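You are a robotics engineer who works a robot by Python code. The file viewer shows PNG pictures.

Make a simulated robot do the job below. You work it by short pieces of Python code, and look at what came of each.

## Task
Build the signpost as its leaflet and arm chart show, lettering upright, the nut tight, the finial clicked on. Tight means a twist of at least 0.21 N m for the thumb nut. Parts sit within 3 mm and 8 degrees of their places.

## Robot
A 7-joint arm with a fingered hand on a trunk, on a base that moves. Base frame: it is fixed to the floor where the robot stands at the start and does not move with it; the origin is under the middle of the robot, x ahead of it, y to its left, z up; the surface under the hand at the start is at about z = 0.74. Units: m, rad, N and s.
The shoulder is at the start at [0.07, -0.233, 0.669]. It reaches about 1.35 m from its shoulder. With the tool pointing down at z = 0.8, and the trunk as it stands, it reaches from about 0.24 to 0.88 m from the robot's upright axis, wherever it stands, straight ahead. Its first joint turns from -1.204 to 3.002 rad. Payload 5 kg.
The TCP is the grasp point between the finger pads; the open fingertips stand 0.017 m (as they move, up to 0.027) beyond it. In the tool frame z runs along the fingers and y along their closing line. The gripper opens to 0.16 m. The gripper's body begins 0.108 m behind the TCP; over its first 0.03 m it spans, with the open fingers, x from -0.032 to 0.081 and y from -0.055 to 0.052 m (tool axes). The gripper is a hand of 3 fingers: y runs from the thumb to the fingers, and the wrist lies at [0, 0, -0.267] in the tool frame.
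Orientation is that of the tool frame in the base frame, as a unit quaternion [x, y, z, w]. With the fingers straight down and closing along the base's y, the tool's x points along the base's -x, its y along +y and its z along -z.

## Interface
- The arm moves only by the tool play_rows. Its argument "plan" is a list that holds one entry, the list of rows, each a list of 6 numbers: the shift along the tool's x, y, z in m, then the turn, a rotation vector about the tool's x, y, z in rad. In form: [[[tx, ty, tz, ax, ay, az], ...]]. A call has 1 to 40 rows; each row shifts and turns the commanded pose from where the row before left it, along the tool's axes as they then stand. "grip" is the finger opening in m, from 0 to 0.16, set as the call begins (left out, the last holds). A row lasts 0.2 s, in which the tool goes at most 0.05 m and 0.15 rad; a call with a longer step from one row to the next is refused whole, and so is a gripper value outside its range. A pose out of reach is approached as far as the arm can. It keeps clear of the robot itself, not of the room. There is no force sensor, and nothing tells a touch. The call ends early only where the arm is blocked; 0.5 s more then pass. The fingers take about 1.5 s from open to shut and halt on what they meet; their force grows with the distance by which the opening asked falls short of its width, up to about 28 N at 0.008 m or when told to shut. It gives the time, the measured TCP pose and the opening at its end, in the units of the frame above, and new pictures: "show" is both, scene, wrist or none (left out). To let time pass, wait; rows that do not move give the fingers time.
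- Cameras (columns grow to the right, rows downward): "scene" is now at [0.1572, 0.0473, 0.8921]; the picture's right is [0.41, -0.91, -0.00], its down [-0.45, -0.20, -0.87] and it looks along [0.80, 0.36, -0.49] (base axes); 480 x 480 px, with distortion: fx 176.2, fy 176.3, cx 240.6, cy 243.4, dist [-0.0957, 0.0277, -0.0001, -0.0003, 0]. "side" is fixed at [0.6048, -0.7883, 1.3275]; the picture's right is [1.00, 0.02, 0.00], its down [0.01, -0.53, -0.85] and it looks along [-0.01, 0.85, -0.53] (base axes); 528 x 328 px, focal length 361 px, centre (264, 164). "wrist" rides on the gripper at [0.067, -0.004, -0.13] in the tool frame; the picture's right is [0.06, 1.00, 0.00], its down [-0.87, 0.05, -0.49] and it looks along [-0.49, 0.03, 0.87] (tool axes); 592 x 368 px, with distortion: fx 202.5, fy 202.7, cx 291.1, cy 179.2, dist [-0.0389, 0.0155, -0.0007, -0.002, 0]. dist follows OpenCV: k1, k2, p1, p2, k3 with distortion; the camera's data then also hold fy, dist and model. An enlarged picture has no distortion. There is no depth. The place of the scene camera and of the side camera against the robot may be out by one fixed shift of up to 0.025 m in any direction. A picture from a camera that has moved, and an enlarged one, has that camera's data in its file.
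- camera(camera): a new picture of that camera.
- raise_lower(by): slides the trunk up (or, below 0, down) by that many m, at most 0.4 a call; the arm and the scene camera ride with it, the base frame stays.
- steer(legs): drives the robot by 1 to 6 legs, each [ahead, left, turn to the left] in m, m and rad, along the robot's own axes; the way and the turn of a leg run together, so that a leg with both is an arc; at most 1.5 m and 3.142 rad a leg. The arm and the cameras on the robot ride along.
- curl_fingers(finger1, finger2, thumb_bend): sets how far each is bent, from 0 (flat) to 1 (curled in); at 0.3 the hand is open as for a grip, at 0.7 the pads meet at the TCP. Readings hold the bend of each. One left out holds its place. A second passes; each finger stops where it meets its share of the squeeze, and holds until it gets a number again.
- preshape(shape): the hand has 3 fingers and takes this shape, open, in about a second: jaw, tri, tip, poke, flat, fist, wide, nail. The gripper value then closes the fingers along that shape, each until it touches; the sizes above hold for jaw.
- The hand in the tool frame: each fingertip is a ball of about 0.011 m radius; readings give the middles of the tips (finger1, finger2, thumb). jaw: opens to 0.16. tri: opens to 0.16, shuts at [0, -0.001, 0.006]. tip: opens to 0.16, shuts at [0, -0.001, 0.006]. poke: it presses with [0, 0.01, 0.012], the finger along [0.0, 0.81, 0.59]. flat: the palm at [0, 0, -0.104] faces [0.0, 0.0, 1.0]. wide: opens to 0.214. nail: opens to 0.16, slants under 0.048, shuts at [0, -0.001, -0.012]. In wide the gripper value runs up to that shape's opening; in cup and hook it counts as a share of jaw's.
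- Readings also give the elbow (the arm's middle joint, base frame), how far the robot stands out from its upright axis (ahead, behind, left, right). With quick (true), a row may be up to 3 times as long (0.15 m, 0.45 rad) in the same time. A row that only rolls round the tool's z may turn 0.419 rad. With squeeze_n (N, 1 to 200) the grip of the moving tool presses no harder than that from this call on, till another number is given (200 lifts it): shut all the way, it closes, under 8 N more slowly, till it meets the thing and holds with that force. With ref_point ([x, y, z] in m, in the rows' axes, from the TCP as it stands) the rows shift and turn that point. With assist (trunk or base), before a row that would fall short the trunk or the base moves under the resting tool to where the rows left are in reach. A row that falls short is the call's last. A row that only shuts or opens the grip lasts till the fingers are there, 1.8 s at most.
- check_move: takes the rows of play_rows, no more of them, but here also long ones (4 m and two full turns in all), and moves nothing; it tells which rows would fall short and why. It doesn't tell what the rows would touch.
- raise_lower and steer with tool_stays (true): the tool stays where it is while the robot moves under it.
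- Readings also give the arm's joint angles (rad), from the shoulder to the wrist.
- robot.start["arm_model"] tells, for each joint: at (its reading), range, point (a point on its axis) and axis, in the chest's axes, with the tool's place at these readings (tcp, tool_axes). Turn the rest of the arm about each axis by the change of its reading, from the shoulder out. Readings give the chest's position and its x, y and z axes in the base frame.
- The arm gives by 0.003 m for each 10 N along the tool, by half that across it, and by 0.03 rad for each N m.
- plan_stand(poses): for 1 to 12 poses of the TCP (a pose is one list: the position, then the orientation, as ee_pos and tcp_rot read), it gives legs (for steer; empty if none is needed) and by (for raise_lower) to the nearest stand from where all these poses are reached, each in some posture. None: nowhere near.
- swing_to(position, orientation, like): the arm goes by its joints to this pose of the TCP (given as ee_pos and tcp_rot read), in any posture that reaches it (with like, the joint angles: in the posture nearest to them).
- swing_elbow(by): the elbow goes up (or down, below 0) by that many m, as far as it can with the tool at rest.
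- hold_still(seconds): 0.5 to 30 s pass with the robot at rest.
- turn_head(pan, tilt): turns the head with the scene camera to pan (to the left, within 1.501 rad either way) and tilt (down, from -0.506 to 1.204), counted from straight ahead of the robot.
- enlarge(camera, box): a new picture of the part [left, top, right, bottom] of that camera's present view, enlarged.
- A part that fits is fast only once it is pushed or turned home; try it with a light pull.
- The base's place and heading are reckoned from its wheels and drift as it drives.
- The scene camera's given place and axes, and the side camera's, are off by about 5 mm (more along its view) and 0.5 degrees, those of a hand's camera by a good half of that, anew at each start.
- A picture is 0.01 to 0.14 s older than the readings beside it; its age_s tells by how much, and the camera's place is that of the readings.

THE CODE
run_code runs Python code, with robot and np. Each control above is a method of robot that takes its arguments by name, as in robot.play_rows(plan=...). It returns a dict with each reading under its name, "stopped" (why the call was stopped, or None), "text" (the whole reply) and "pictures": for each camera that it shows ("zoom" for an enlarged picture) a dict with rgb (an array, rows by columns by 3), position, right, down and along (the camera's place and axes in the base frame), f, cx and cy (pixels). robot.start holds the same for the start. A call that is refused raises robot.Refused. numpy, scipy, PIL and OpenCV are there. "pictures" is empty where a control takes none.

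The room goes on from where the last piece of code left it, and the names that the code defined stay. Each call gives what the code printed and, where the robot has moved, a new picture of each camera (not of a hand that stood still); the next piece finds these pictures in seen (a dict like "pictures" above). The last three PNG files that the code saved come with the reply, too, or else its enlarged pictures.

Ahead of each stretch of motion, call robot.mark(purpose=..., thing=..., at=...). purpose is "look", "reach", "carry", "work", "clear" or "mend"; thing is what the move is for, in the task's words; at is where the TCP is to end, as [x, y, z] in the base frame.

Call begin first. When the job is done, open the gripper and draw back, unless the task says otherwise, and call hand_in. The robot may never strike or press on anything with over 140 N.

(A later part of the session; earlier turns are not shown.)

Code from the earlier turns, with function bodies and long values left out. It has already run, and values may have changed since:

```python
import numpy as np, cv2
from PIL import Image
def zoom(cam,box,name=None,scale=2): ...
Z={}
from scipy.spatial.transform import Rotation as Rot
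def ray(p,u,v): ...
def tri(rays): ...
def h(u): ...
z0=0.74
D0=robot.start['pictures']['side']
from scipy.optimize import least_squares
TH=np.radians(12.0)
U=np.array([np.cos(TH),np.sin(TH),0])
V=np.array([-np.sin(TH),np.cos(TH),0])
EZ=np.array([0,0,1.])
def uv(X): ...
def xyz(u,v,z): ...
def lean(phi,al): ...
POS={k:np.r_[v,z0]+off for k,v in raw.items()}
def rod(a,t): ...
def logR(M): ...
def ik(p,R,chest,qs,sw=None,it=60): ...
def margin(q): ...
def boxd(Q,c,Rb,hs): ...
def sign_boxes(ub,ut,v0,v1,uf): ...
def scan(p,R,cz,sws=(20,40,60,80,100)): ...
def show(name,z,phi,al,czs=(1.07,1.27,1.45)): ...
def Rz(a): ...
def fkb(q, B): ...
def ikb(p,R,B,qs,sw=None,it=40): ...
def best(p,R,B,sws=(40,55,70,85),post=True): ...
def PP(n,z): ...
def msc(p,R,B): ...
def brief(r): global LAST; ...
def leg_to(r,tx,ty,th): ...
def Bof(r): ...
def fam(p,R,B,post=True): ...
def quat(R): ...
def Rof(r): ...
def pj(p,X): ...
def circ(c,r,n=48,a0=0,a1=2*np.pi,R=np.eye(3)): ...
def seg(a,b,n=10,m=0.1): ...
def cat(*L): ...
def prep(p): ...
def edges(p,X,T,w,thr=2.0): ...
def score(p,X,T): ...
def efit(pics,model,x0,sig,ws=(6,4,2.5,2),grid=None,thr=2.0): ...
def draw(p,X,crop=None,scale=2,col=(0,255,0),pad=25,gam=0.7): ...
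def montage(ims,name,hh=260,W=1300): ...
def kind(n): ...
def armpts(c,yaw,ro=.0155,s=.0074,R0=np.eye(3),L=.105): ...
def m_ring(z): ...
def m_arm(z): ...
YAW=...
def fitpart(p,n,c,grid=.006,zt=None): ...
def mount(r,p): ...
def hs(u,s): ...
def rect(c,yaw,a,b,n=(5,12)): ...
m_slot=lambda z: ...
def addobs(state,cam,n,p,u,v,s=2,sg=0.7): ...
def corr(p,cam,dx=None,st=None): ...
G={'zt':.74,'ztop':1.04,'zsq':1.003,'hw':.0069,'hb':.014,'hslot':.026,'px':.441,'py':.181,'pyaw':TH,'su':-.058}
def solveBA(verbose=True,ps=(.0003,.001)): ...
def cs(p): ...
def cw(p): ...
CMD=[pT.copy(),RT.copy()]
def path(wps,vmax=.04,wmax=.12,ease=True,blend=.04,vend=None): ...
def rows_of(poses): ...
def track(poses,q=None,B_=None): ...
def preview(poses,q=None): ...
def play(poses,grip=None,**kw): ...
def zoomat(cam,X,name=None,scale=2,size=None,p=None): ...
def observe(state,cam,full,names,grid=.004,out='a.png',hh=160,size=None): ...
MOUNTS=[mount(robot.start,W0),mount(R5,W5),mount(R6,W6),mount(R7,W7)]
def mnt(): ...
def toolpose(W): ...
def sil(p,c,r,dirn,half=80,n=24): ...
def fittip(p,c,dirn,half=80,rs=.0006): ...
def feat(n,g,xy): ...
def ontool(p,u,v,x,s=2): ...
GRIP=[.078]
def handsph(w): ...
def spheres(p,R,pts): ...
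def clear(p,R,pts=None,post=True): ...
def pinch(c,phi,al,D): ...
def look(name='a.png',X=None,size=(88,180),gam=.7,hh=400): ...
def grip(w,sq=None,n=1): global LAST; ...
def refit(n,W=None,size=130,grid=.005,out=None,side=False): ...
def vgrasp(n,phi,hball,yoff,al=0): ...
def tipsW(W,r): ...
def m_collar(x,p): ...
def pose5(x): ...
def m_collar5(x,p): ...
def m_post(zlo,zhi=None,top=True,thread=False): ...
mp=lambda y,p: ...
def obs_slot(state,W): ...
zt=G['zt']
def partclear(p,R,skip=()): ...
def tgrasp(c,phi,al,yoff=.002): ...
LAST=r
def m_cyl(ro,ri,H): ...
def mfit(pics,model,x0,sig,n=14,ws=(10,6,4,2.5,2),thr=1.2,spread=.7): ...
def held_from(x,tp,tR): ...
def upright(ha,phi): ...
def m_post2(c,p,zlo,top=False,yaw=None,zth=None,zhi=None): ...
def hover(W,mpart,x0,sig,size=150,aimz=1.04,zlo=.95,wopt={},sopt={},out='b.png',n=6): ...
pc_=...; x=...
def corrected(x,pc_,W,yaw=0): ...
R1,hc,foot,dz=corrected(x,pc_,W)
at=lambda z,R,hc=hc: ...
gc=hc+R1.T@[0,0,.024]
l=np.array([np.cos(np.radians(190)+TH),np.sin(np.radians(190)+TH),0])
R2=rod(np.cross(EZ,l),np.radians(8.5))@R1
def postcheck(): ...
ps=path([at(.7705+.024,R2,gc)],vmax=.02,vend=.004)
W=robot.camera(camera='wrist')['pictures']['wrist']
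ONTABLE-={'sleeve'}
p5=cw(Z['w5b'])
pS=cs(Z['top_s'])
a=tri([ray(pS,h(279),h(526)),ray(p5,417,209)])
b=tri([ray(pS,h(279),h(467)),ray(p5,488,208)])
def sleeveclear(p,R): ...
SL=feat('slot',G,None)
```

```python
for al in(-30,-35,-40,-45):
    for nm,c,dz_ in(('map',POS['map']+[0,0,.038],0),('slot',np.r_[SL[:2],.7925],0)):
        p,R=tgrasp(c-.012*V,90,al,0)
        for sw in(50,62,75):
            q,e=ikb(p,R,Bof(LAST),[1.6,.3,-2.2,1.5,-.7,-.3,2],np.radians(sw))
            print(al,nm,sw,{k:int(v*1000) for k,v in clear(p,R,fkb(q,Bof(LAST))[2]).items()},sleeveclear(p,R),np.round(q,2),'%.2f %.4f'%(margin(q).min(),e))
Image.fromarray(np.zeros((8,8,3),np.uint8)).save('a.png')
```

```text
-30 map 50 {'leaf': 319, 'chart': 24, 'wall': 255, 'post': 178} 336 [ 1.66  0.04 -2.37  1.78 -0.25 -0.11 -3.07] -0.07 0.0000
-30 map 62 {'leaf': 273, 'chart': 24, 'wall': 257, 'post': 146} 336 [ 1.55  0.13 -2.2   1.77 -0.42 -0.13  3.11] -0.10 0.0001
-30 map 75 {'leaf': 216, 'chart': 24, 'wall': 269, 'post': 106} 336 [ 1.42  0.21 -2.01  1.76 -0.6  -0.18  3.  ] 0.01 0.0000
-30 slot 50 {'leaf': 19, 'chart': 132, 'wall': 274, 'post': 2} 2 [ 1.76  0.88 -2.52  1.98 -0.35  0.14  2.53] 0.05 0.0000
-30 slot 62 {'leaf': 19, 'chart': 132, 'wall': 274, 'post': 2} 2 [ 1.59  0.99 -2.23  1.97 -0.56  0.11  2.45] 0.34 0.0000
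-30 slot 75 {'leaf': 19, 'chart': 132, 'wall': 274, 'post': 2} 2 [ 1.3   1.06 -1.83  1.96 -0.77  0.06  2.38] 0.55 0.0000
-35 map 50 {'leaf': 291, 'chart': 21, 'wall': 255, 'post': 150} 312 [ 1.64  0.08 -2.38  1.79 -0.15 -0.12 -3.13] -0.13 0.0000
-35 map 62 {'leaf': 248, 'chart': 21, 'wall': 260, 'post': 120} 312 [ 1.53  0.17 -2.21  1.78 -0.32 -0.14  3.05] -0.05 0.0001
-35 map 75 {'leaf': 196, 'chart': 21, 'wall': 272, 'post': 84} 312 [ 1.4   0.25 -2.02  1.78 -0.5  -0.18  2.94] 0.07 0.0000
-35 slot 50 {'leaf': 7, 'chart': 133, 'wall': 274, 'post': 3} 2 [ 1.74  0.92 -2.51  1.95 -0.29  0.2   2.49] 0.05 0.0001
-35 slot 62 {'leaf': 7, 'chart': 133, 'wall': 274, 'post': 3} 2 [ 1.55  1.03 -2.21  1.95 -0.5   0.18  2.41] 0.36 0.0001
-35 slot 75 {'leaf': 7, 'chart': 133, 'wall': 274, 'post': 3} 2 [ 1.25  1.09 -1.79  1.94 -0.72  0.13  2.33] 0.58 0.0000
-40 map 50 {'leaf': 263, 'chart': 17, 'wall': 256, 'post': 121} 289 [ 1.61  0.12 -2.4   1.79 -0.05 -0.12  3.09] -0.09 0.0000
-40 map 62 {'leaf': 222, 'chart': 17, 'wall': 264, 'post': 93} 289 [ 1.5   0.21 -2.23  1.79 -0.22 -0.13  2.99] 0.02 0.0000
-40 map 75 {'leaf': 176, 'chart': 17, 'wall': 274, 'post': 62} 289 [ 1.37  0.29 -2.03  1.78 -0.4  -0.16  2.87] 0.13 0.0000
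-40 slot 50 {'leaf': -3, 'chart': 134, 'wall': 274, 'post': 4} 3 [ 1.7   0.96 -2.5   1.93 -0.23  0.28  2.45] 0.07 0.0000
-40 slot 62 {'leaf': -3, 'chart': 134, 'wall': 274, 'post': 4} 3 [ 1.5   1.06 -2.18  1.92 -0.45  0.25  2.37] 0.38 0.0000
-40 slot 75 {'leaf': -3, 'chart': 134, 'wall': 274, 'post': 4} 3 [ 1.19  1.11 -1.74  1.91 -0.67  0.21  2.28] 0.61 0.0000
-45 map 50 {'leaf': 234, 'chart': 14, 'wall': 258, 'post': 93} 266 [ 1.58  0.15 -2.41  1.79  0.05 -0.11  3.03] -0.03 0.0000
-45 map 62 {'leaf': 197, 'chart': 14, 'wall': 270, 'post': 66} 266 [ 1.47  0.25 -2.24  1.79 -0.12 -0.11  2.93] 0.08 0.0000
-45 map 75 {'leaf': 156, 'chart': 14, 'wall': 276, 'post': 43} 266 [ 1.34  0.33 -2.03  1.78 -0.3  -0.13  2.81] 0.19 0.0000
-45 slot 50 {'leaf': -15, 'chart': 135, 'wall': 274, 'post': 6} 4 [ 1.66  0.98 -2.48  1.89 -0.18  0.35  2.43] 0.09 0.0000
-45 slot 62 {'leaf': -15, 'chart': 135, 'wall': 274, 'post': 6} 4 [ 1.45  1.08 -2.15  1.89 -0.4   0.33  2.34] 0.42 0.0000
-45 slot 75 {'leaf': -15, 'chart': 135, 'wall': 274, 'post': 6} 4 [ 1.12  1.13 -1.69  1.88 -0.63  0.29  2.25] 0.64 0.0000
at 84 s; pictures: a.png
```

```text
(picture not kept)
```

```python
for al in(15,20,25,30):
    for nm,c,dz_ in(('map',POS['map']+[0,0,.038],0),('slot',np.r_[SL[:2],.7925],0)):
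        p,R=tgrasp(c-.013*V,270,al,0)
        for sw in(55,70):
            q,e=ikb(p,R,Bof(LAST),[1.6,.3,-2.2,1.5,-.7,-.3,0],np.radians(sw))
            print(al,nm,sw,{k:int(v*1000) for k,v in clear(p,R,fkb(q,Bof(LAST))[2]).items()},sleeveclear(p,R),np.round(q,2),'%.2f %.4f'%(margin(q).min(),e))
a=zoomat('wrist',SL,p=cw(W),size=150);tp,tR=toolpose(W)
pw=cw(zoomat('wrist',tp,p=cw(W),size=500));H=handsph(.018)
montage([draw(a,np.zeros((1,3))),draw(pw,np.vstack([sil(pw,tp+tR@s[:3],s[3],EZ,180,40)[0] for s in H[:18]]),gam=.4,scale=2)],'a.png',hh=420,W=1500)
```

```text
15 map 55 {'leaf': 373, 'chart': 37, 'wall': 259, 'post': 241} 329 [ 1.66 -0.06 -2.25  1.71 -0.62 -0.04  0.16] 0.31 0.0000
15 map 70 {'leaf': 298, 'chart': 37, 'wall': 257, 'post': 185} 329 [ 1.52  0.04 -2.05  1.69 -0.83 -0.12  0.04] 0.44 0.0001
15 slot 55 {'leaf': 17, 'chart': 144, 'wall': 261, 'post': 2} 5 [ 1.75  0.8  -2.4   2.02 -0.64 -0.05 -0.49] 0.16 0.0000
15 slot 70 {'leaf': 17, 'chart': 144, 'wall': 261, 'post': 2} 5 [ 1.52  0.92 -2.05  2.01 -0.88 -0.11 -0.56] 0.50 0.0000
20 map 55 {'leaf': 351, 'chart': 32, 'wall': 256, 'post': 217} 315 [ 1.65 -0.01 -2.27  1.74 -0.52 -0.07  0.12] 0.30 0.0000
20 map 70 {'leaf': 279, 'chart': 32, 'wall': 257, 'post': 166} 315 [ 1.51  0.09 -2.06  1.72 -0.73 -0.14  0.  ] 0.49 0.0000
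20 slot 55 {'leaf': 7, 'chart': 144, 'wall': 261, 'post': 6} 6 [ 1.74  0.85 -2.41  2.01 -0.57  0.   -0.54] 0.16 0.0000
20 slot 70 {'leaf': 7, 'chart': 144, 'wall': 261, 'post': 6} 6 [ 1.49  0.96 -2.03  2.   -0.81 -0.05 -0.63] 0.52 0.0000
25 map 55 {'leaf': 326, 'chart': 28, 'wall': 255, 'post': 192} 302 [ 1.64  0.04 -2.28  1.76 -0.43 -0.1   0.08] 0.28 0.0000
25 map 70 {'leaf': 259, 'chart': 28, 'wall': 259, 'post': 144} 302 [ 1.49  0.14 -2.07  1.75 -0.63 -0.16 -0.05] 0.49 0.0001
25 slot 55 {'leaf': 0, 'chart': 144, 'wall': 261, 'post': 9} 7 [ 1.72  0.89 -2.41  1.99 -0.5   0.06 -0.6 ] 0.15 0.0000
25 slot 70 {'leaf': 0, 'chart': 144, 'wall': 261, 'post': 9} 7 [ 1.46  1.01 -2.02  1.98 -0.75  0.01 -0.68] 0.53 0.0000
30 map 55 {'leaf': 300, 'chart': 23, 'wall': 255, 'post': 165} 290 [ 1.62  0.08 -2.3   1.78 -0.32 -0.12  0.02] 0.27 0.0001
30 map 70 {'leaf': 238, 'chart': 23, 'wall': 263, 'post': 121} 290 [ 1.47  0.18 -2.08  1.77 -0.53 -0.16 -0.1 ] 0.48 0.0001
30 slot 55 {'leaf': -5, 'chart': 144, 'wall': 261, 'post': 12} 8 [ 1.7   0.93 -2.41  1.97 -0.44  0.13 -0.65] 0.16 0.0000
30 slot 70 {'leaf': -5, 'chart': 144, 'wall': 261, 'post': 12} 8 [ 1.42  1.04 -1.99  1.96 -0.69  0.08 -0.74] 0.55 0.0000
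at 84 s; pictures: a.png
```

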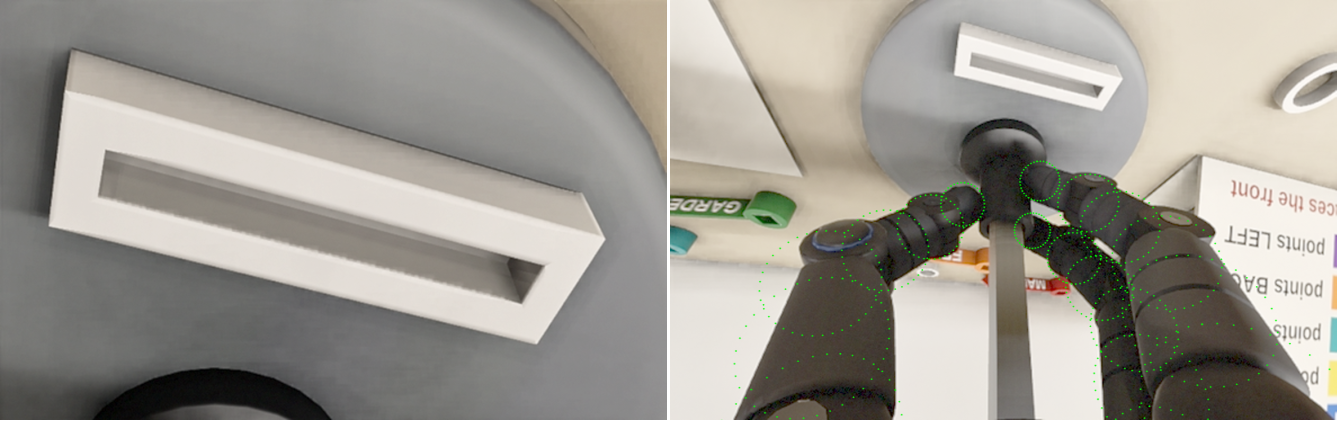

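```python
robot.mark(purpose='clear',thing='sleeve',at=[float(x) for x in xyz(.40,.075,.85)])
r=grip(.042,14);GRIP[0]=.042
YAW['map']=np.radians(11.0)
def mapgrasp(c,yaw,z): 
    R=Rz(yaw-TH)@lean(270,19);return np.r_[c[:2],z]+Rz(yaw)@[0,-.013,0]-R@[0,0,.0055],R
pg,Rg=mapgrasp(POS['map'],YAW['map'],zt+.040)
wp=[(CMD[0]+xyz(-.06,-.008,.03),CMD[1]),(xyz(.33,.25,.89),lean(235,20)),(pg+xyz(-.02,-.03,.09),Rg),(pg+[0,0,.045],Rg)]
ps=path(wp,vmax=.04,blend=.03,vend=.012);preview(ps);print(min(partclear(p,R)[1] for p,R in ps),min(sleeveclear(p,R) for p,R in ps))
robot.mark(purpose='reach',thing='map',at=[float(x) for x in pg])
r=play(ps,grip=.026)
W,zs,zw=look('a.png',X=POS['map']+[0,0,.04],size=(88,220),hh=400)
```

```text
grip 0.0401 t 85.5 bend [0.59, 0.6, 0.6] tips [[0.0147, 0.0319, 0.0067], [-0.0146, 0.0312, 0.007], [-0.0012, -0.0328, 0.0051]] err [-1.3347  0.2738  0.6163]
rows 19 margin 0.16 J4 row 7 err 0.0001 {'leaf': (44, 1), 'chart': (47, 18), 'wall': (256, 16), 'post': (10, 0)} end q [ 1.49  0.12 -1.92  1.76 -0.9  -0.16  0.03] sw 77
61 4
t 89.8 stopped None pos [0.2866, 0.6205, 0.8295] uv [0.4093 0.5474 0.8295] rot [0.761, -0.628, -0.128, -0.102] grip 0.0259
 q [ 1.534  0.112 -1.97   1.773 -0.853 -0.14   0.054] margin 0.51 J2 sw 74 chest [-0.2525, 0.2493, 1.3712] base [-0.2572, 0.2538, 0.214]
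 err mm [-1.2886  1.2133 -0.2313] rot mrad [-3.886   4.8706 -0.1397] tips [[0.0146, 0.0226, 0.0064], [-0.0148, 0.0235, 0.0067], [-0.0003, -0.0251, 0.0054]]
at 90 s; pictures: scene, wrist, side, a.png
```

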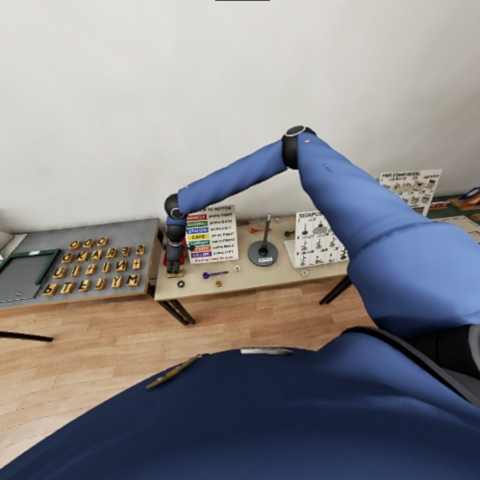

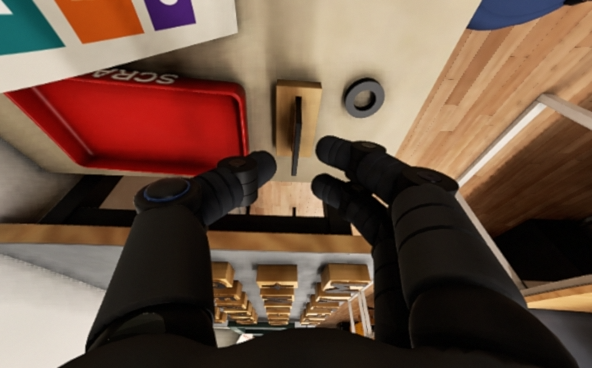

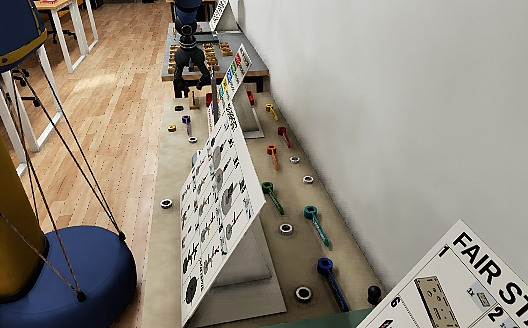

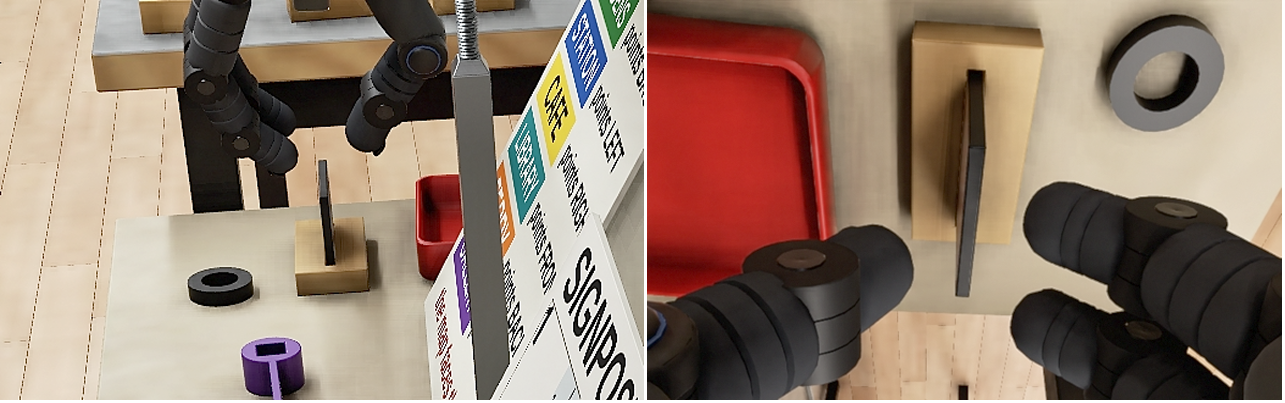

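```python
MAPD=[.002,.030,.050]
def boxedges(c,R,t,w,H,p,zmin=0,n=12):
    d=R.T@(p['position']-c);sx=np.sign(d[0]) if abs(d[0])>t else 0;sy=np.sign(d[1]) if abs(d[1])>w else 0;f=lambda a,b,z:c+R@np.array([a,b,z]);L=[]
    for s in(1,-1):
        L.append(seg(f(s*t,-w,H),f(s*t,w,H),n,.04));L.append(seg(f(-t,s*w,H),f(t,s*w,H),3,.25))
    for a in(1,-1):
        for b in(1,-1):
            if a==sx or b==sy:L.append(seg(f(a*t,b*w,zmin),f(a*t,b*w,H),n,.05))
    if zmin==0:
        if sx:L.append(seg(f(sx*t,-w,0),f(sx*t,w,0),n,.04))
        if sy:L.append(seg(f(-t,sy*w,0),f(t,sy*w,0),4,.2))
    return cat(*L)
pw=cw(zoomat('wrist',POS['map']+[0,0,.04],p=cw(W),size=170));pside=cs(zoomat('side',POS['map']+[0,0,.04],p=cs(D0)))
mm=lambda x,p:boxedges(np.r_[x[:2],zt+.002],Rz(x[2])@rod(np.array([0,1.,0]),x[3]),x[4],x[5],x[6],p,.013)
x,q=mfit([pw],mm,[*POS['map'][:2],YAW['map'],0,.002,.030,.050],[.002,.002,.02,.02,.0002,.0005,.001],n=10);print(x,q,uv(np.r_[x[:2],0]),np.degrees(x[2:4]))
montage([draw(p,mm(x,p)[0],True,pad=14,gam=.5,scale=3) for p in(pw,pside)],'b.png',hh=700,W=1500)
print(toolpose(W)[0]-CMD[0]);MOUNTS.append(mount(LAST,W))
```

```text
[ 0.2834  0.6349  0.1853 -0.0018  0.0024  0.0301  0.0506] (0.2096809965998683, 1.0) [0.4092 0.5621 0.    ] [10.6179 -0.1055]
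[ 0.0002 -0.0008 -0.0003]
at 90 s; pictures: b.png
```

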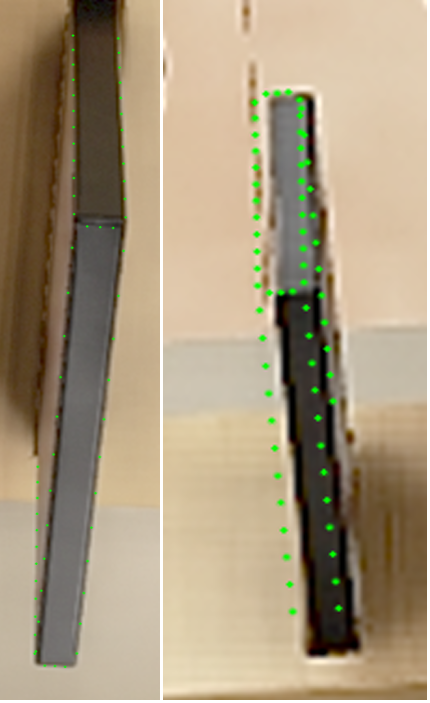

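```python
ERR=toolpose(W)[0]-CMD[0];eR=toolpose(W)[1]@CMD[1].T;print(logR(eR))
POS['map'][:2]=x[:2];YAW['map']=x[2]
pg,Rg=mapgrasp(POS['map'],YAW['map'],zt+.0405)
r=play(path([(pg-ERR+.0005*U,Rg)],vmax=.02,vend=.008))
r=grip(0.0,15)
W,zs,zw=look('a.png',X=POS['map']+[0,0,.04],size=(88,220),hh=330)
robot.mark(purpose='carry',thing='map',at=[float(x) for x in np.r_[SL[:2],.8]])
r=play([(CMD[0]+[0,0,d],CMD[1]) for d in(.004,.012,.025,.04)])
W,zs,zw=look('b.png',X=POS['map']+[0,0,.07],size=(88,220),hh=330)
```

```text
[-0.0032  0.0034 -0.0026]
t 90.8 stopped None pos [0.2846, 0.6204, 0.7855] uv [0.4074 0.5477 0.7855] rot [0.76, -0.629, -0.127, -0.102] grip 0.0259
 q [ 1.478  0.101 -1.997  1.73  -0.824 -0.171  0.012] margin 0.50 J2 sw 74 chest [-0.2524, 0.2493, 1.3712] base [-0.2572, 0.2538, 0.214]
 err mm [-1.8252 -0.8252 -0.0731] rot mrad [-5.1739  3.8316  3.5423] tips [[0.0146, 0.0226, 0.0064], [-0.0148, 0.0235, 0.0067], [-0.0003, -0.0251, 0.0054]]
grip 0.0001 t 92.3 bend [0.7, 0.7, 0.69] tips [[0.0156, 0.0104, 0.0058], [-0.015, 0.0089, 0.0068], [0.0006, -0.0126, 0.0056]] err [-1.7252 -0.4252  0.2269]
t 93.8 stopped None pos [0.287, 0.6215, 0.8257] uv [0.4099 0.5482 0.8257] rot [0.758, -0.632, -0.127, -0.103] grip 0.0005
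 q [ 1.529  0.11  -1.967  1.772 -0.855 -0.147  0.065] margin 0.51 J2 sw 74 chest [-0.2528, 0.2506, 1.3696] base [-0.2572, 0.2538, 0.214]
 err mm [0.5748 0.2748 0.1269] rot mrad [-3.9944  3.7105 -3.784 ] tips [[0.0156, 0.0104, 0.0058], [-0.015, 0.0089, 0.0068], [0.0006, -0.0126, 0.0056]]
at 94 s; pictures: scene, wrist, side, a.png, b.png
```

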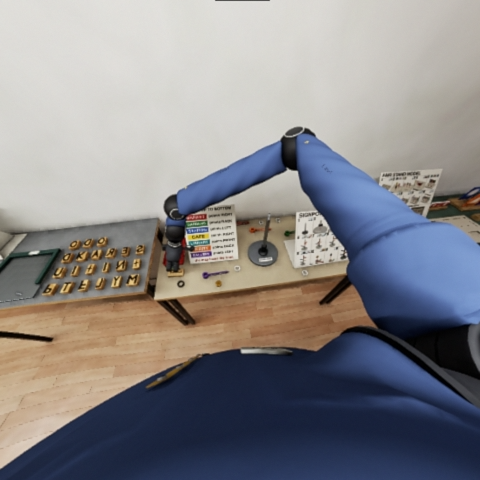

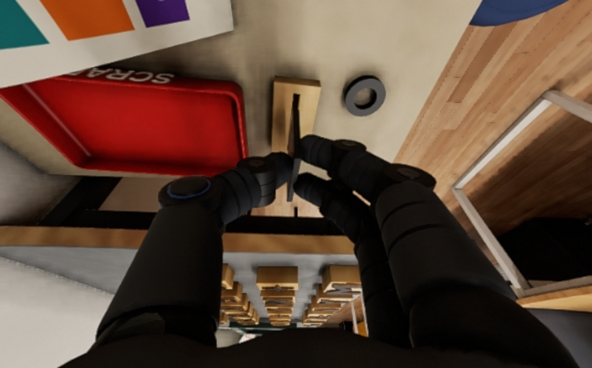

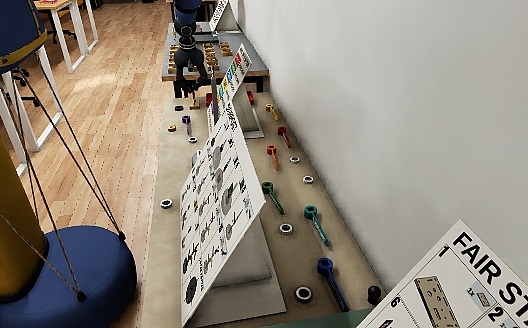

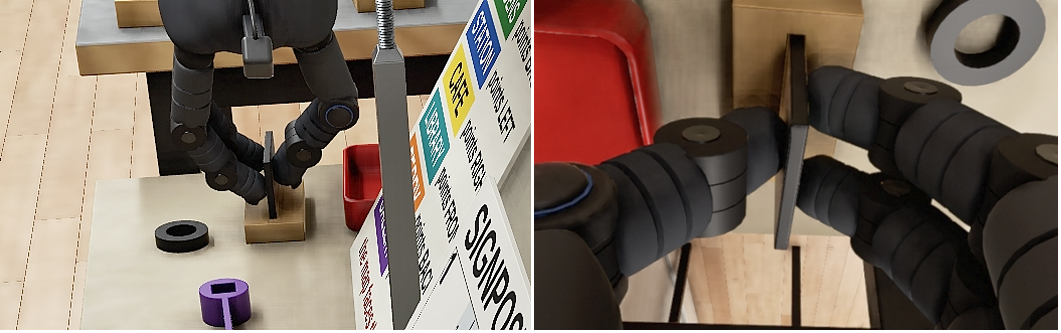

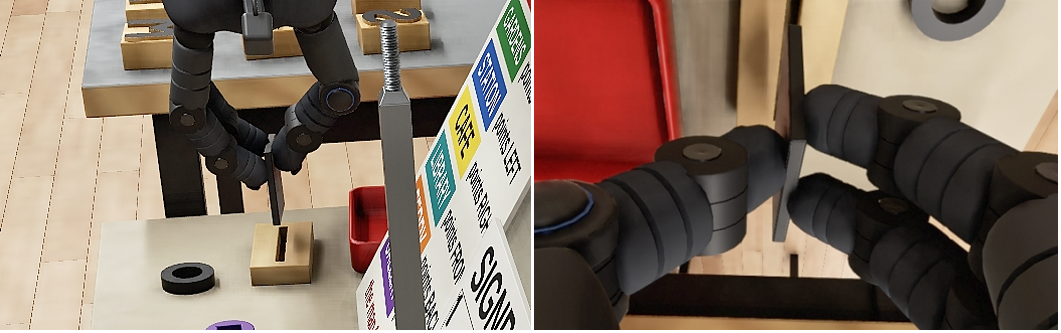

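```python
def pose6(x,yaw0=0): return np.array(x[:3]),Rot.from_rotvec([x[3],x[4],0]).as_matrix()@Rz(x[5])
tp,tR=toolpose(W);c0=np.r_[POS['map'][:2],zt+.042]
pw=cw(zoomat('wrist',c0+[0,0,.035],p=cw(W),size=200));pside=cs(zoomat('side',c0+[0,0,.025],p=cs(D0)));pscene=zoomat('scene',c0+[0,0,.025])
m_map=lambda x,p:boxedges(*pose6(x),.0021,.030,x[6] if len(x)>6 else MAPD[2],p)
x,q=mfit([pw],m_map,[*c0,0,0,YAW['map'],.0506],[.0015,.0015,.0015,.03,.03,.02,.001],n=12);print(x,q,np.degrees(x[3:6]))
montage([draw(p,m_map(x,p)[0],True,pad=14,gam=.5,scale=3) for p in(pw,pside,pscene)],'b.png',hh=640,W=1500)
```

```text
Traceback (most recent call last):
  File "code70", line 6, in <module>
    x,q=mfit([pw],m_map,[*c0,0,0,YAW['map'],.0506],[.0015,.0015,.0015,.03,.03,.02,.001],n=12);print(x,q,np.degrees(x[3:6]))
        ~~~~^^^^^^^^^^^^^^^^^^^^^^^^^^^^^^^^^^^^^^^^^^^^^^^^^^^^^^^^^^^^^^^^^^^^^^^^^^^^^^^^^
  File "code57", line 8, in mfit
    x,q=efit(pics,model,C[i],sig*2,ws=ws,thr=thr)
        ~~~~^^^^^^^^^^^^^^^^^^^^^^^^^^^^^^^^^^^^^
  File "code24", line 42, in efit
    s=least_squares(f,(x-x0)/sig,loss='cauchy',f_scale=max(.7,w/4),diff_step=None);x=x0+s.x*sig
  File "code24", line 41, in f
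    def f(y): return np.concatenate([(((pj(p,model(x0+y*sig,p)[0])-e[0])*e[1]).sum(1))[e[2]] for p,e in zip(pics,E)]+[y*0.7])
                                        ~~~~~~~~~~~~~~~~~~~~~~~~~~^~~~~
ValueError: operands could not be broadcast together with shapes (58,2) (82,2)
at 94 s; pictures: 263_zoom.png, 264_zoom.png, 266_zoom.png
```

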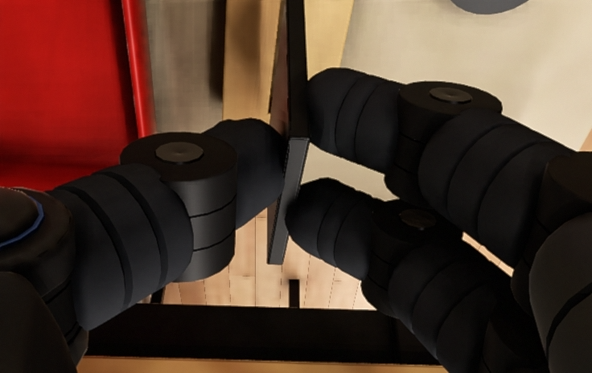

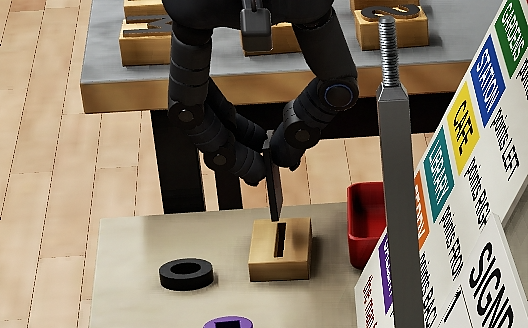

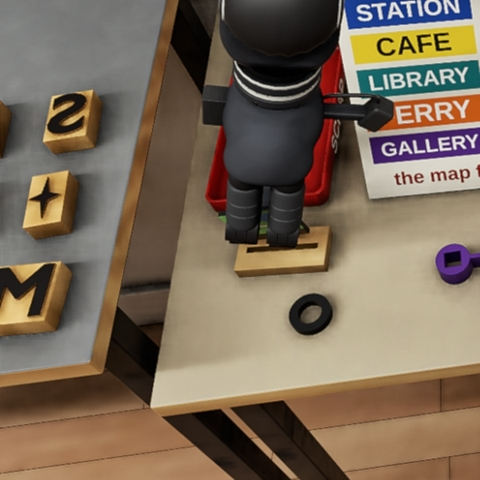

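```python
def boxedges(c,R,t,w,H,sx,sy,zmin=0,n=14):
    f=lambda a,b,z:c+R@np.array([a,b,z]);L=[]
    for s in(1,-1):
        L.append(seg(f(s*t,-w,H),f(s*t,w,H),n,.04));L.append(seg(f(-t,s*w,H),f(t,s*w,H),5,.25))
    for a in(1,-1):
        for b in(1,-1):
            if a==sx or b==sy:L.append(seg(f(a*t,b*w,zmin),f(a*t,b*w,H),n,.05))
    if zmin==0:
        if sx:L.append(seg(f(sx*t,-w,0),f(sx*t,w,0),n,.04))
        if sy:L.append(seg(f(-t,sy*w,0),f(t,sy*w,0),6,.2))
    return cat(*L)
m_map=lambda x,p:boxedges(*pose6(x),x[7] if len(x)>7 else MAPD[0],.030,x[6] if len(x)>6 else MAPD[2],1,-1)
tiles=[cw(zoom('wrist',b)) for b in([240,80,350,148],[240,140,350,208])]
x,q=mfit(tiles,m_map,[*c0,0,0,YAW['map'],.0506,.002],[.0015,.0015,.0015,.03,.03,.02,.001,.0002],n=12,ws=(14,8,4,2.5,2));print(x,q,np.degrees(x[3:6]))
montage([draw(p,m_map(x,p)[0],False,gam=.5,scale=2)[:,400:800] for p in tiles]+[draw(pside,m_map(x,pside)[0],True,pad=10,scale=4)],'b.png',hh=640,W=1500)
```

```text
[ 0.2836  0.635   0.7804 -0.0458 -0.0118  0.2378  0.0455  0.0023] (0.9143423258479952, 0.27) [-2.6259 -0.6755 13.6249]
at 94 s; pictures: b.png
```

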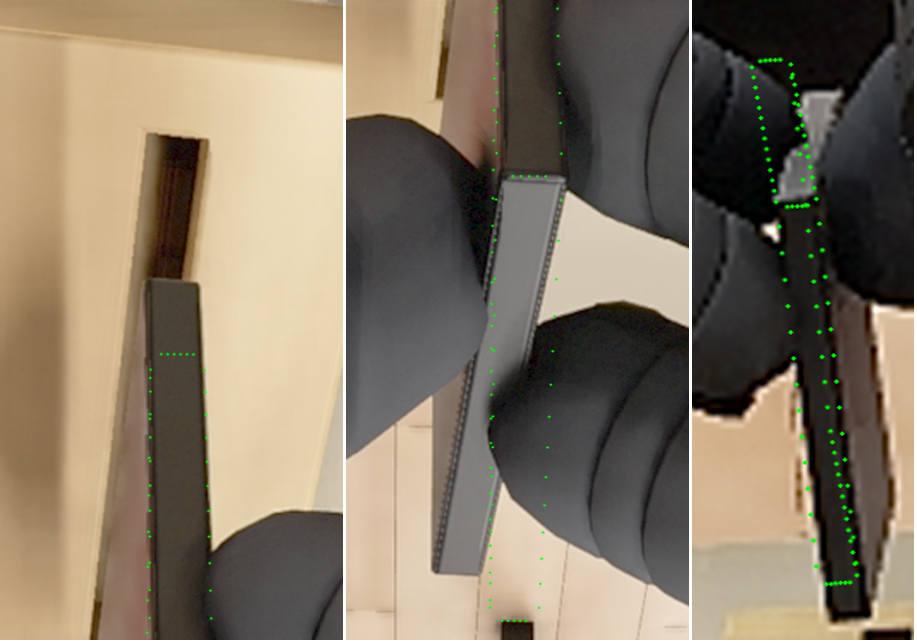

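```python
k=640/(tiles[0]['rgb'].shape[0]*2)
def tl(x,y,off): return np.array([((x-off)/k+400+.5)/2-.5,(y/k+.5)/2-.5])
cl=[(0,tl(146,280,0),(1,-1,0)),(0,tl(199,283,0),(-1,-1,0)),(1,tl(502,176,346),(1,-1,1)),(1,tl(565,178,346),(-1,-1,1)),(1,tl(433,573,346),(1,1,1)),(1,tl(481,575,346),(-1,1,1))]
def f(x):
    c,R=pose6(x);o=[pj(tiles[i],c+R@[s[0]*x[7],s[1]*.0301,s[2]*x[6]])[0]-px for i,px,s in cl]
    return np.r_[np.concatenate(o),(x[:2]-POS['map'][:2])/.002,(x[2]+x[6]-.8321)/.001,x[3:5]/.05,(x[6]-.0506)/.002]
s=least_squares(f,[*c0,0,0,YAW['map'],.0506,.002],x_scale=[.001]*3+[.01]*3+[.001,.0002]);x=s.x;print(x,np.degrees(x[3:6]),np.round(s.fun,1))
x,q=efit(tiles,m_map,x,[.001,.001,.001,.01,.01,.01,.0005,.0001],ws=(3,2,1.5),thr=1.2);print(x,np.degrees(x[3:6]),q)
c,Rm=pose6(x);print('tilt about u,v',np.degrees(uv(np.r_[x[3:5],0])[:2]))
montage([draw(p,m_map(x,p)[0],False,gam=.5,scale=2)[:,400:800] for p in tiles]+[draw(pside,m_map(x,pside)[0],True,pad=10,scale=4)],'b.png',hh=640,W=1500)
```

```text
[ 0.2891  0.6265  0.7814 -0.1487 -0.0536  0.146   0.0463  0.0022] [-8.5176 -3.0702  8.3644] [ 0.  -0.3  0.1  0.2 -0.4 -0.4  0.3  0.4  0.7  0.6 -0.6  0.4  2.9 -4.2 -4.4 -3.  -1.1 -2.1]
[ 0.2894  0.6263  0.7814 -0.1462 -0.0572  0.1419  0.0466  0.0023] [-8.379  -3.2794  8.1318] (0.32716727158198544, 0.41)
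tilt about u,v [-8.8777 -1.4656]
at 94 s; pictures: b.png
```

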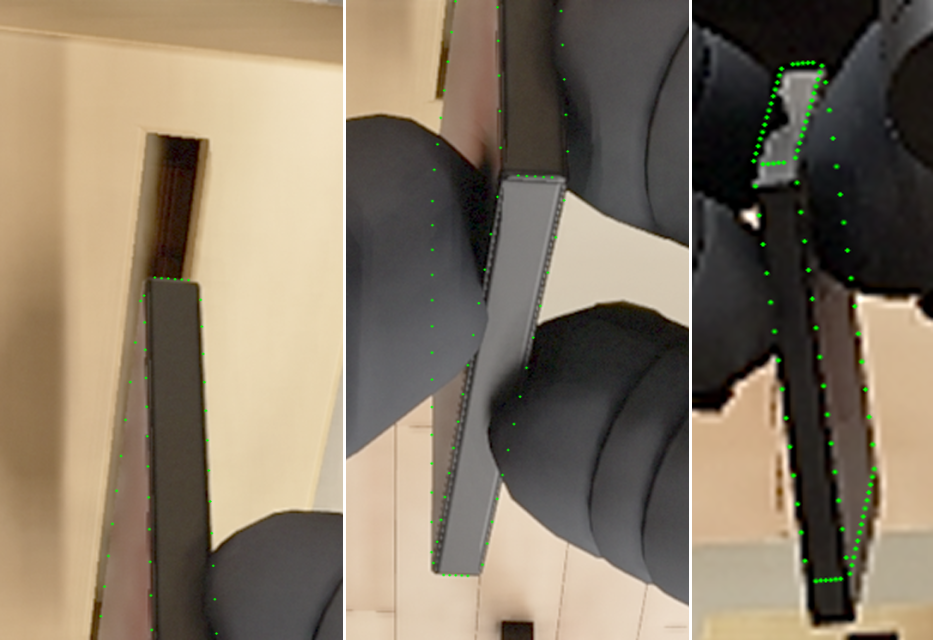

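```python
a=(pj(pside,m_map(x,pside)[0])+.5)*4-.5;l,t=np.maximum(a.min(0)-40,0).astype(int);rr,b=(a.max(0)+40).astype(int);ks=640/(b-t)
sd=lambda X,Y:np.array([((X-692)/ks+l+.5)/4-.5,(Y/ks+t+.5)/4-.5])
cs2=[(sd(758,185),(-1,-1,1)),(sd(800,183),(1,-1,1)),(sd(782,73),(-1,1,1)),(sd(820,71),(1,1,1)),(sd(810,622),(-1,-1,0)),(sd(857,620),(1,-1,0))]
def f(x):
    c,R=pose6(x);pt=lambda s:c+R@[s[0]*x[7],s[1]*.0301,s[2]*x[6]]
    o=[pj(tiles[i],pt(s))[0]-px for i,px,s in cl]+[(pj(pside,pt(s)+x[8]*pside['right']+x[9]*pside['down'])[0]-px)/.7 for px,s in cs2]
    return np.r_[np.concatenate(o),x[8:]/.0015,(x[6]-.0506)/.004]
s=least_squares(f,[*x,0,0],x_scale=[.001]*3+[.01]*3+[.001,.0002,.001,.001]);x=s.x;print(x,np.degrees(x[3:6]),np.round(s.fun,1))
print('tilt about u,v',np.degrees(uv(np.r_[x[3:5],0])[:2]),uv(x[:3]))
c,Rm=pose6(x);print('tips in map frame',(tipsW(W,r)-c)@Rm)
Image.fromarray(np.zeros((8,8,3),np.uint8)).save('a.png')
```

```text
[ 0.2881  0.6305  0.7749 -0.1296 -0.0484  0.1434  0.0495  0.0023  0.0003 -0.0004] [-7.4256 -2.7719  8.2134] [-0.1 -0.3 -0.1  0.3 -0.5 -0.6  0.3  0.4  0.6  0.1 -0.1  0.  -0.4 -0.1 -0.6 -0.4  0.5  0.3  1.   0.1  0.5  0.2 -1.  -0.   0.2 -0.2 -0.3]
tilt about u,v [-7.8396 -1.1675] [0.4129 0.5568 0.7749]
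tips in map frame [[-0.0108 -0.0275  0.036 ]
 [-0.0101  0.0004  0.0487]
 [ 0.0118 -0.0132  0.0422]]
at 94 s; pictures: a.png
```

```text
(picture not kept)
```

```python
MAPD=[.0022,.0301,.0495];xm=x[:6].copy()
mc=tR.T@(c-tp);mR=tR.T@Rm
def sign_boxes(ub,ut,v0,v1,uf):
    a=np.array([ut-ub,0,.263]);Ln=np.linalg.norm(a);a/=Ln;Rb=np.array([a,[0,1,0],np.cross(a,[0,1,0])]).T
    B=[(np.array([(ub+ut)/2,(v0+v1)/2,z0+.1315]),Rb,np.array([Ln/2,(v1-v0)/2,.003]))]
    B.append((np.array([uf-.045,(v0+v1)/2,z0+.07]),np.eye(3),np.array([.04,(v1-v0)/2-.04,.07])))
    return B
OB={'leaf':sign_boxes(.354,.504,-.482,-.059,.545),'chart':sign_boxes(.455,.606,.221,.488,.648)}
Rs=Rz(G['pyaw'])@mR.T;GRIP[0]=.004
for zb in(.79,.767,.7545):
    p=np.r_[SL[:2],zb]-Rs@mc;q,e=ikb(p,Rs,Bof(LAST),[1.6,.9,-2.2,2,-.7,0,-.5],np.radians(66));pts=fkb(q,Bof(LAST))[2];S=spheres(p,Rs,pts);Q=np.c_[S[:,:3]@U,S[:,:3]@V,S[:,2]]
    d=boxd(Q,*OB['leaf'][0])-S[:,3];i=np.argsort(d)[:3];print(zb,[(int(j),int(d[j]*1000),np.round(Q[j],3)) for j in i],clear(p,Rs,pts),sleeveclear(p,Rs),np.round(q,2))
Image.fromarray(np.zeros((8,8,3),np.uint8)).save('a.png')
```

```text
0.79 [(30, 12, array([ 0.424, -0.057,  0.926])), (31, 18, array([ 0.425, -0.08 ,  0.94 ])), (32, 33, array([ 0.42, -0.04,  0.94]))] {'leaf': np.float64(0.012168539467673614), 'chart': np.float64(0.15339960076873638), 'wall': np.float64(0.26121394104150214), 'post': np.float64(0.0102477718216206)} 27 [ 1.65  1.   -2.18  2.02 -0.71  0.13 -0.65]
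0.767 [(30, 0, array([ 0.424, -0.057,  0.903])), (31, 6, array([ 0.425, -0.08 ,  0.917])), (32, 23, array([ 0.42 , -0.04 ,  0.917]))] {'leaf': np.float64(0.0008101636277954606), 'chart': np.float64(0.149049314129745), 'wall': np.float64(0.26121394104150214), 'post': np.float64(0.0102477718216206)} 18 [ 1.6   1.   -2.15  1.99 -0.7   0.11 -0.68]
0.7545 [(30, -5, array([ 0.424, -0.057,  0.89 ])), (31, 0, array([ 0.425, -0.08 ,  0.905])), (32, 18, array([ 0.42 , -0.04 ,  0.905]))] {'leaf': np.float64(-0.005330211619839374), 'chart': np.float64(0.14693425074118946), 'wall': np.float64(0.26121394104150214), 'post': np.float64(0.0102477718216206)} 11 [ 1.57  0.99 -2.14  1.98 -0.7   0.1  -0.69]
at 94 s; pictures: a.png
```

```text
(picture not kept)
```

```python
atm=lambda z,d=np.zeros(3):(np.r_[SL[:2],z]+d-Rs@mc,Rs)
wp=[(CMD[0]+xyz(-.03,-.03,.025),CMD[1]),atm(.815,xyz(-.06,.2,0)),atm(.80,xyz(-.02,.03,0)),atm(.79),atm(.776)]
ps=path(wp,vmax=.035,blend=.02,vend=.005);preview(ps);print([int(1000*(p+R@mc)[2]) for p,R in ps])
r=play(ps)
W=robot.camera(camera='wrist')['pictures']['wrist'];MOUNTS.append(mount(LAST,W));tp,tR=toolpose(W)
a=zoomat('wrist',tp+tR@mc+[0,0,.005],p=cw(W),size=230);b=zoomat('scene',tp+tR@[.05,0,-.08]);c_=zoomat('side',tp+tR@[.05,0,-.1],p=cs(D0))
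montage([draw(i,np.zeros((1,3)),gam=.6) for i in(a,b,c_)],'a.png',hh=400,W=1800)
```

```text
rows 19 margin 0.34 J4 row 9 err 0.0001 {'leaf': (5, 18), 'chart': (59, 0), 'wall': (253, 0), 'post': (-5, 14)} end q [ 1.56  1.02 -2.07  2.   -0.76  0.11 -0.68] sw 69
[784, 798, 802, 804, 806, 808, 810, 812, 814, 813, 810, 807, 804, 801, 799, 794, 788, 780, 775]
t 97.8 stopped None pos [0.3863, 0.1516, 0.8221] uv [0.4094 0.068  0.8221] rot [0.763, -0.603, -0.192, -0.13] grip 0.0004
 q [ 1.616  0.997 -2.147  2.007 -0.717  0.112 -0.658] margin 0.42 J3 sw 67 chest [-0.2535, 0.2452, 1.3666] base [-0.2572, 0.2538, 0.214]
 err mm [-3.6905 -0.1638 -1.7141] rot mrad [ 0.841   2.4231 -4.2448] tips [[0.0156, 0.0104, 0.0058], [-0.015, 0.0089, 0.0068], [0.0006, -0.0126, 0.0056]]
at 98 s; pictures: scene, wrist, side, a.png
```

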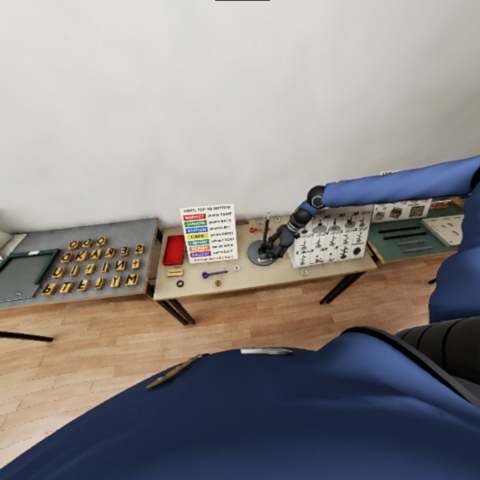

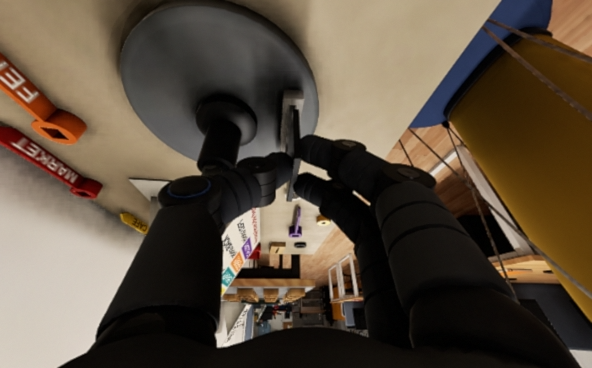

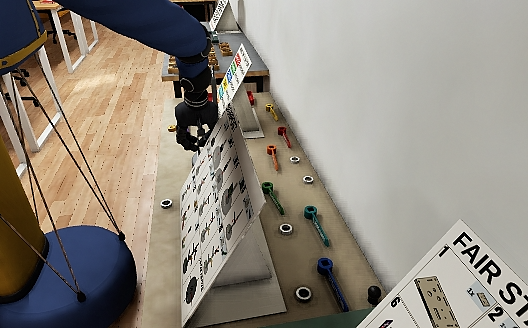

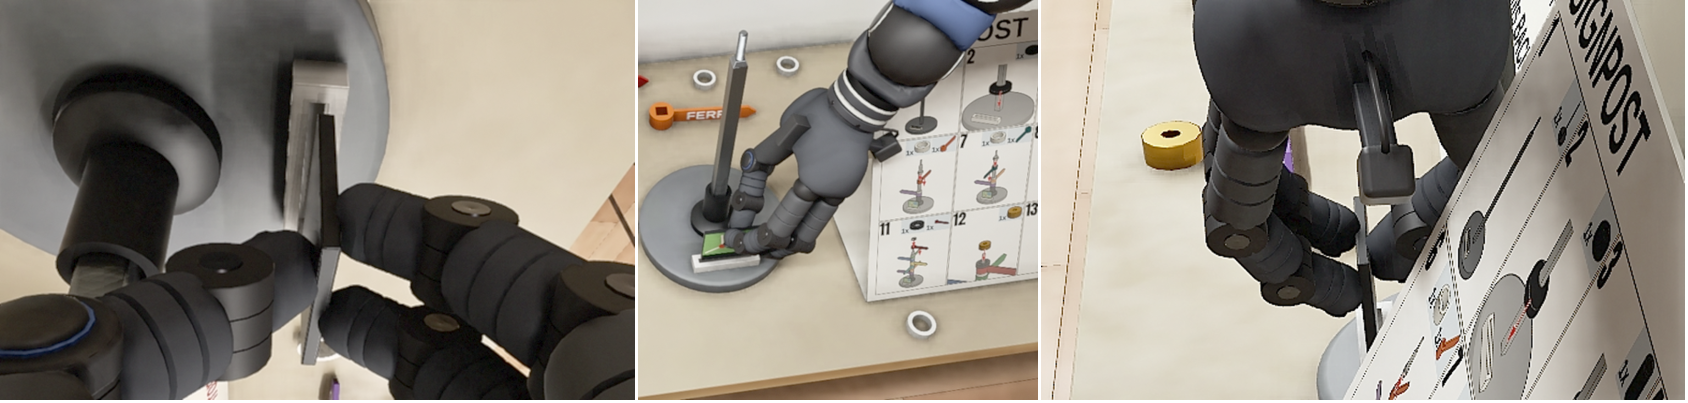

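```python
try: postcheck()
except Exception as e: print(e)
print('toolerr',(tp-CMD[0])*1000,logR(tR@CMD[1].T)*1000)
c0=tp+tR@mc;R0=tR@mR;print(uv(c0),uv(SL))
tiles=[cw(zoom('wrist',b)) for b in([240,80,350,148],[240,140,350,208])];pscene=zoomat('scene',c0);pside=cs(zoomat('side',c0+[0,0,.02],p=cs(D0)))
m_map=lambda x,p:boxedges(*pose6(x),MAPD[0],MAPD[1],MAPD[2],1,-1)
rv=logR(R0@Rz(-G['pyaw']));x0=np.r_[c0,rv[:2],G['pyaw']+rv[2]]
def m_block(y,p):
    c=np.array(y[:3]);return cat(rect(c,y[3],.0088,.0365,(8,14)),rect(c,y[3],.0024,.0305,(4,14)))
SL=feat('slot',G,None)
montage([draw(p,np.vstack([m_map(x0,p)[0],m_block(np.r_[SL,G['pyaw']],p)[0]]),False,gam=.5,scale=2)[:,350:850] for p in tiles]+[draw(p,np.vstack([m_map(x0,p)[0],m_block(np.r_[SL,G['pyaw']],p)[0]]),True,pad=10,scale=4) for p in (pscene,)],'b.png',hh=746,W=1900)
```

```text
post in side view mm [0.2246 0.1615] (0.7340733766247944, 0.6125)
toolerr [-2.0385 -1.7226 -0.3716] [-0.9225  2.4791 -2.5842]
[0.4112 0.0818 0.7756] [0.4136 0.0831 0.7637]
at 98 s; pictures: b.png
```

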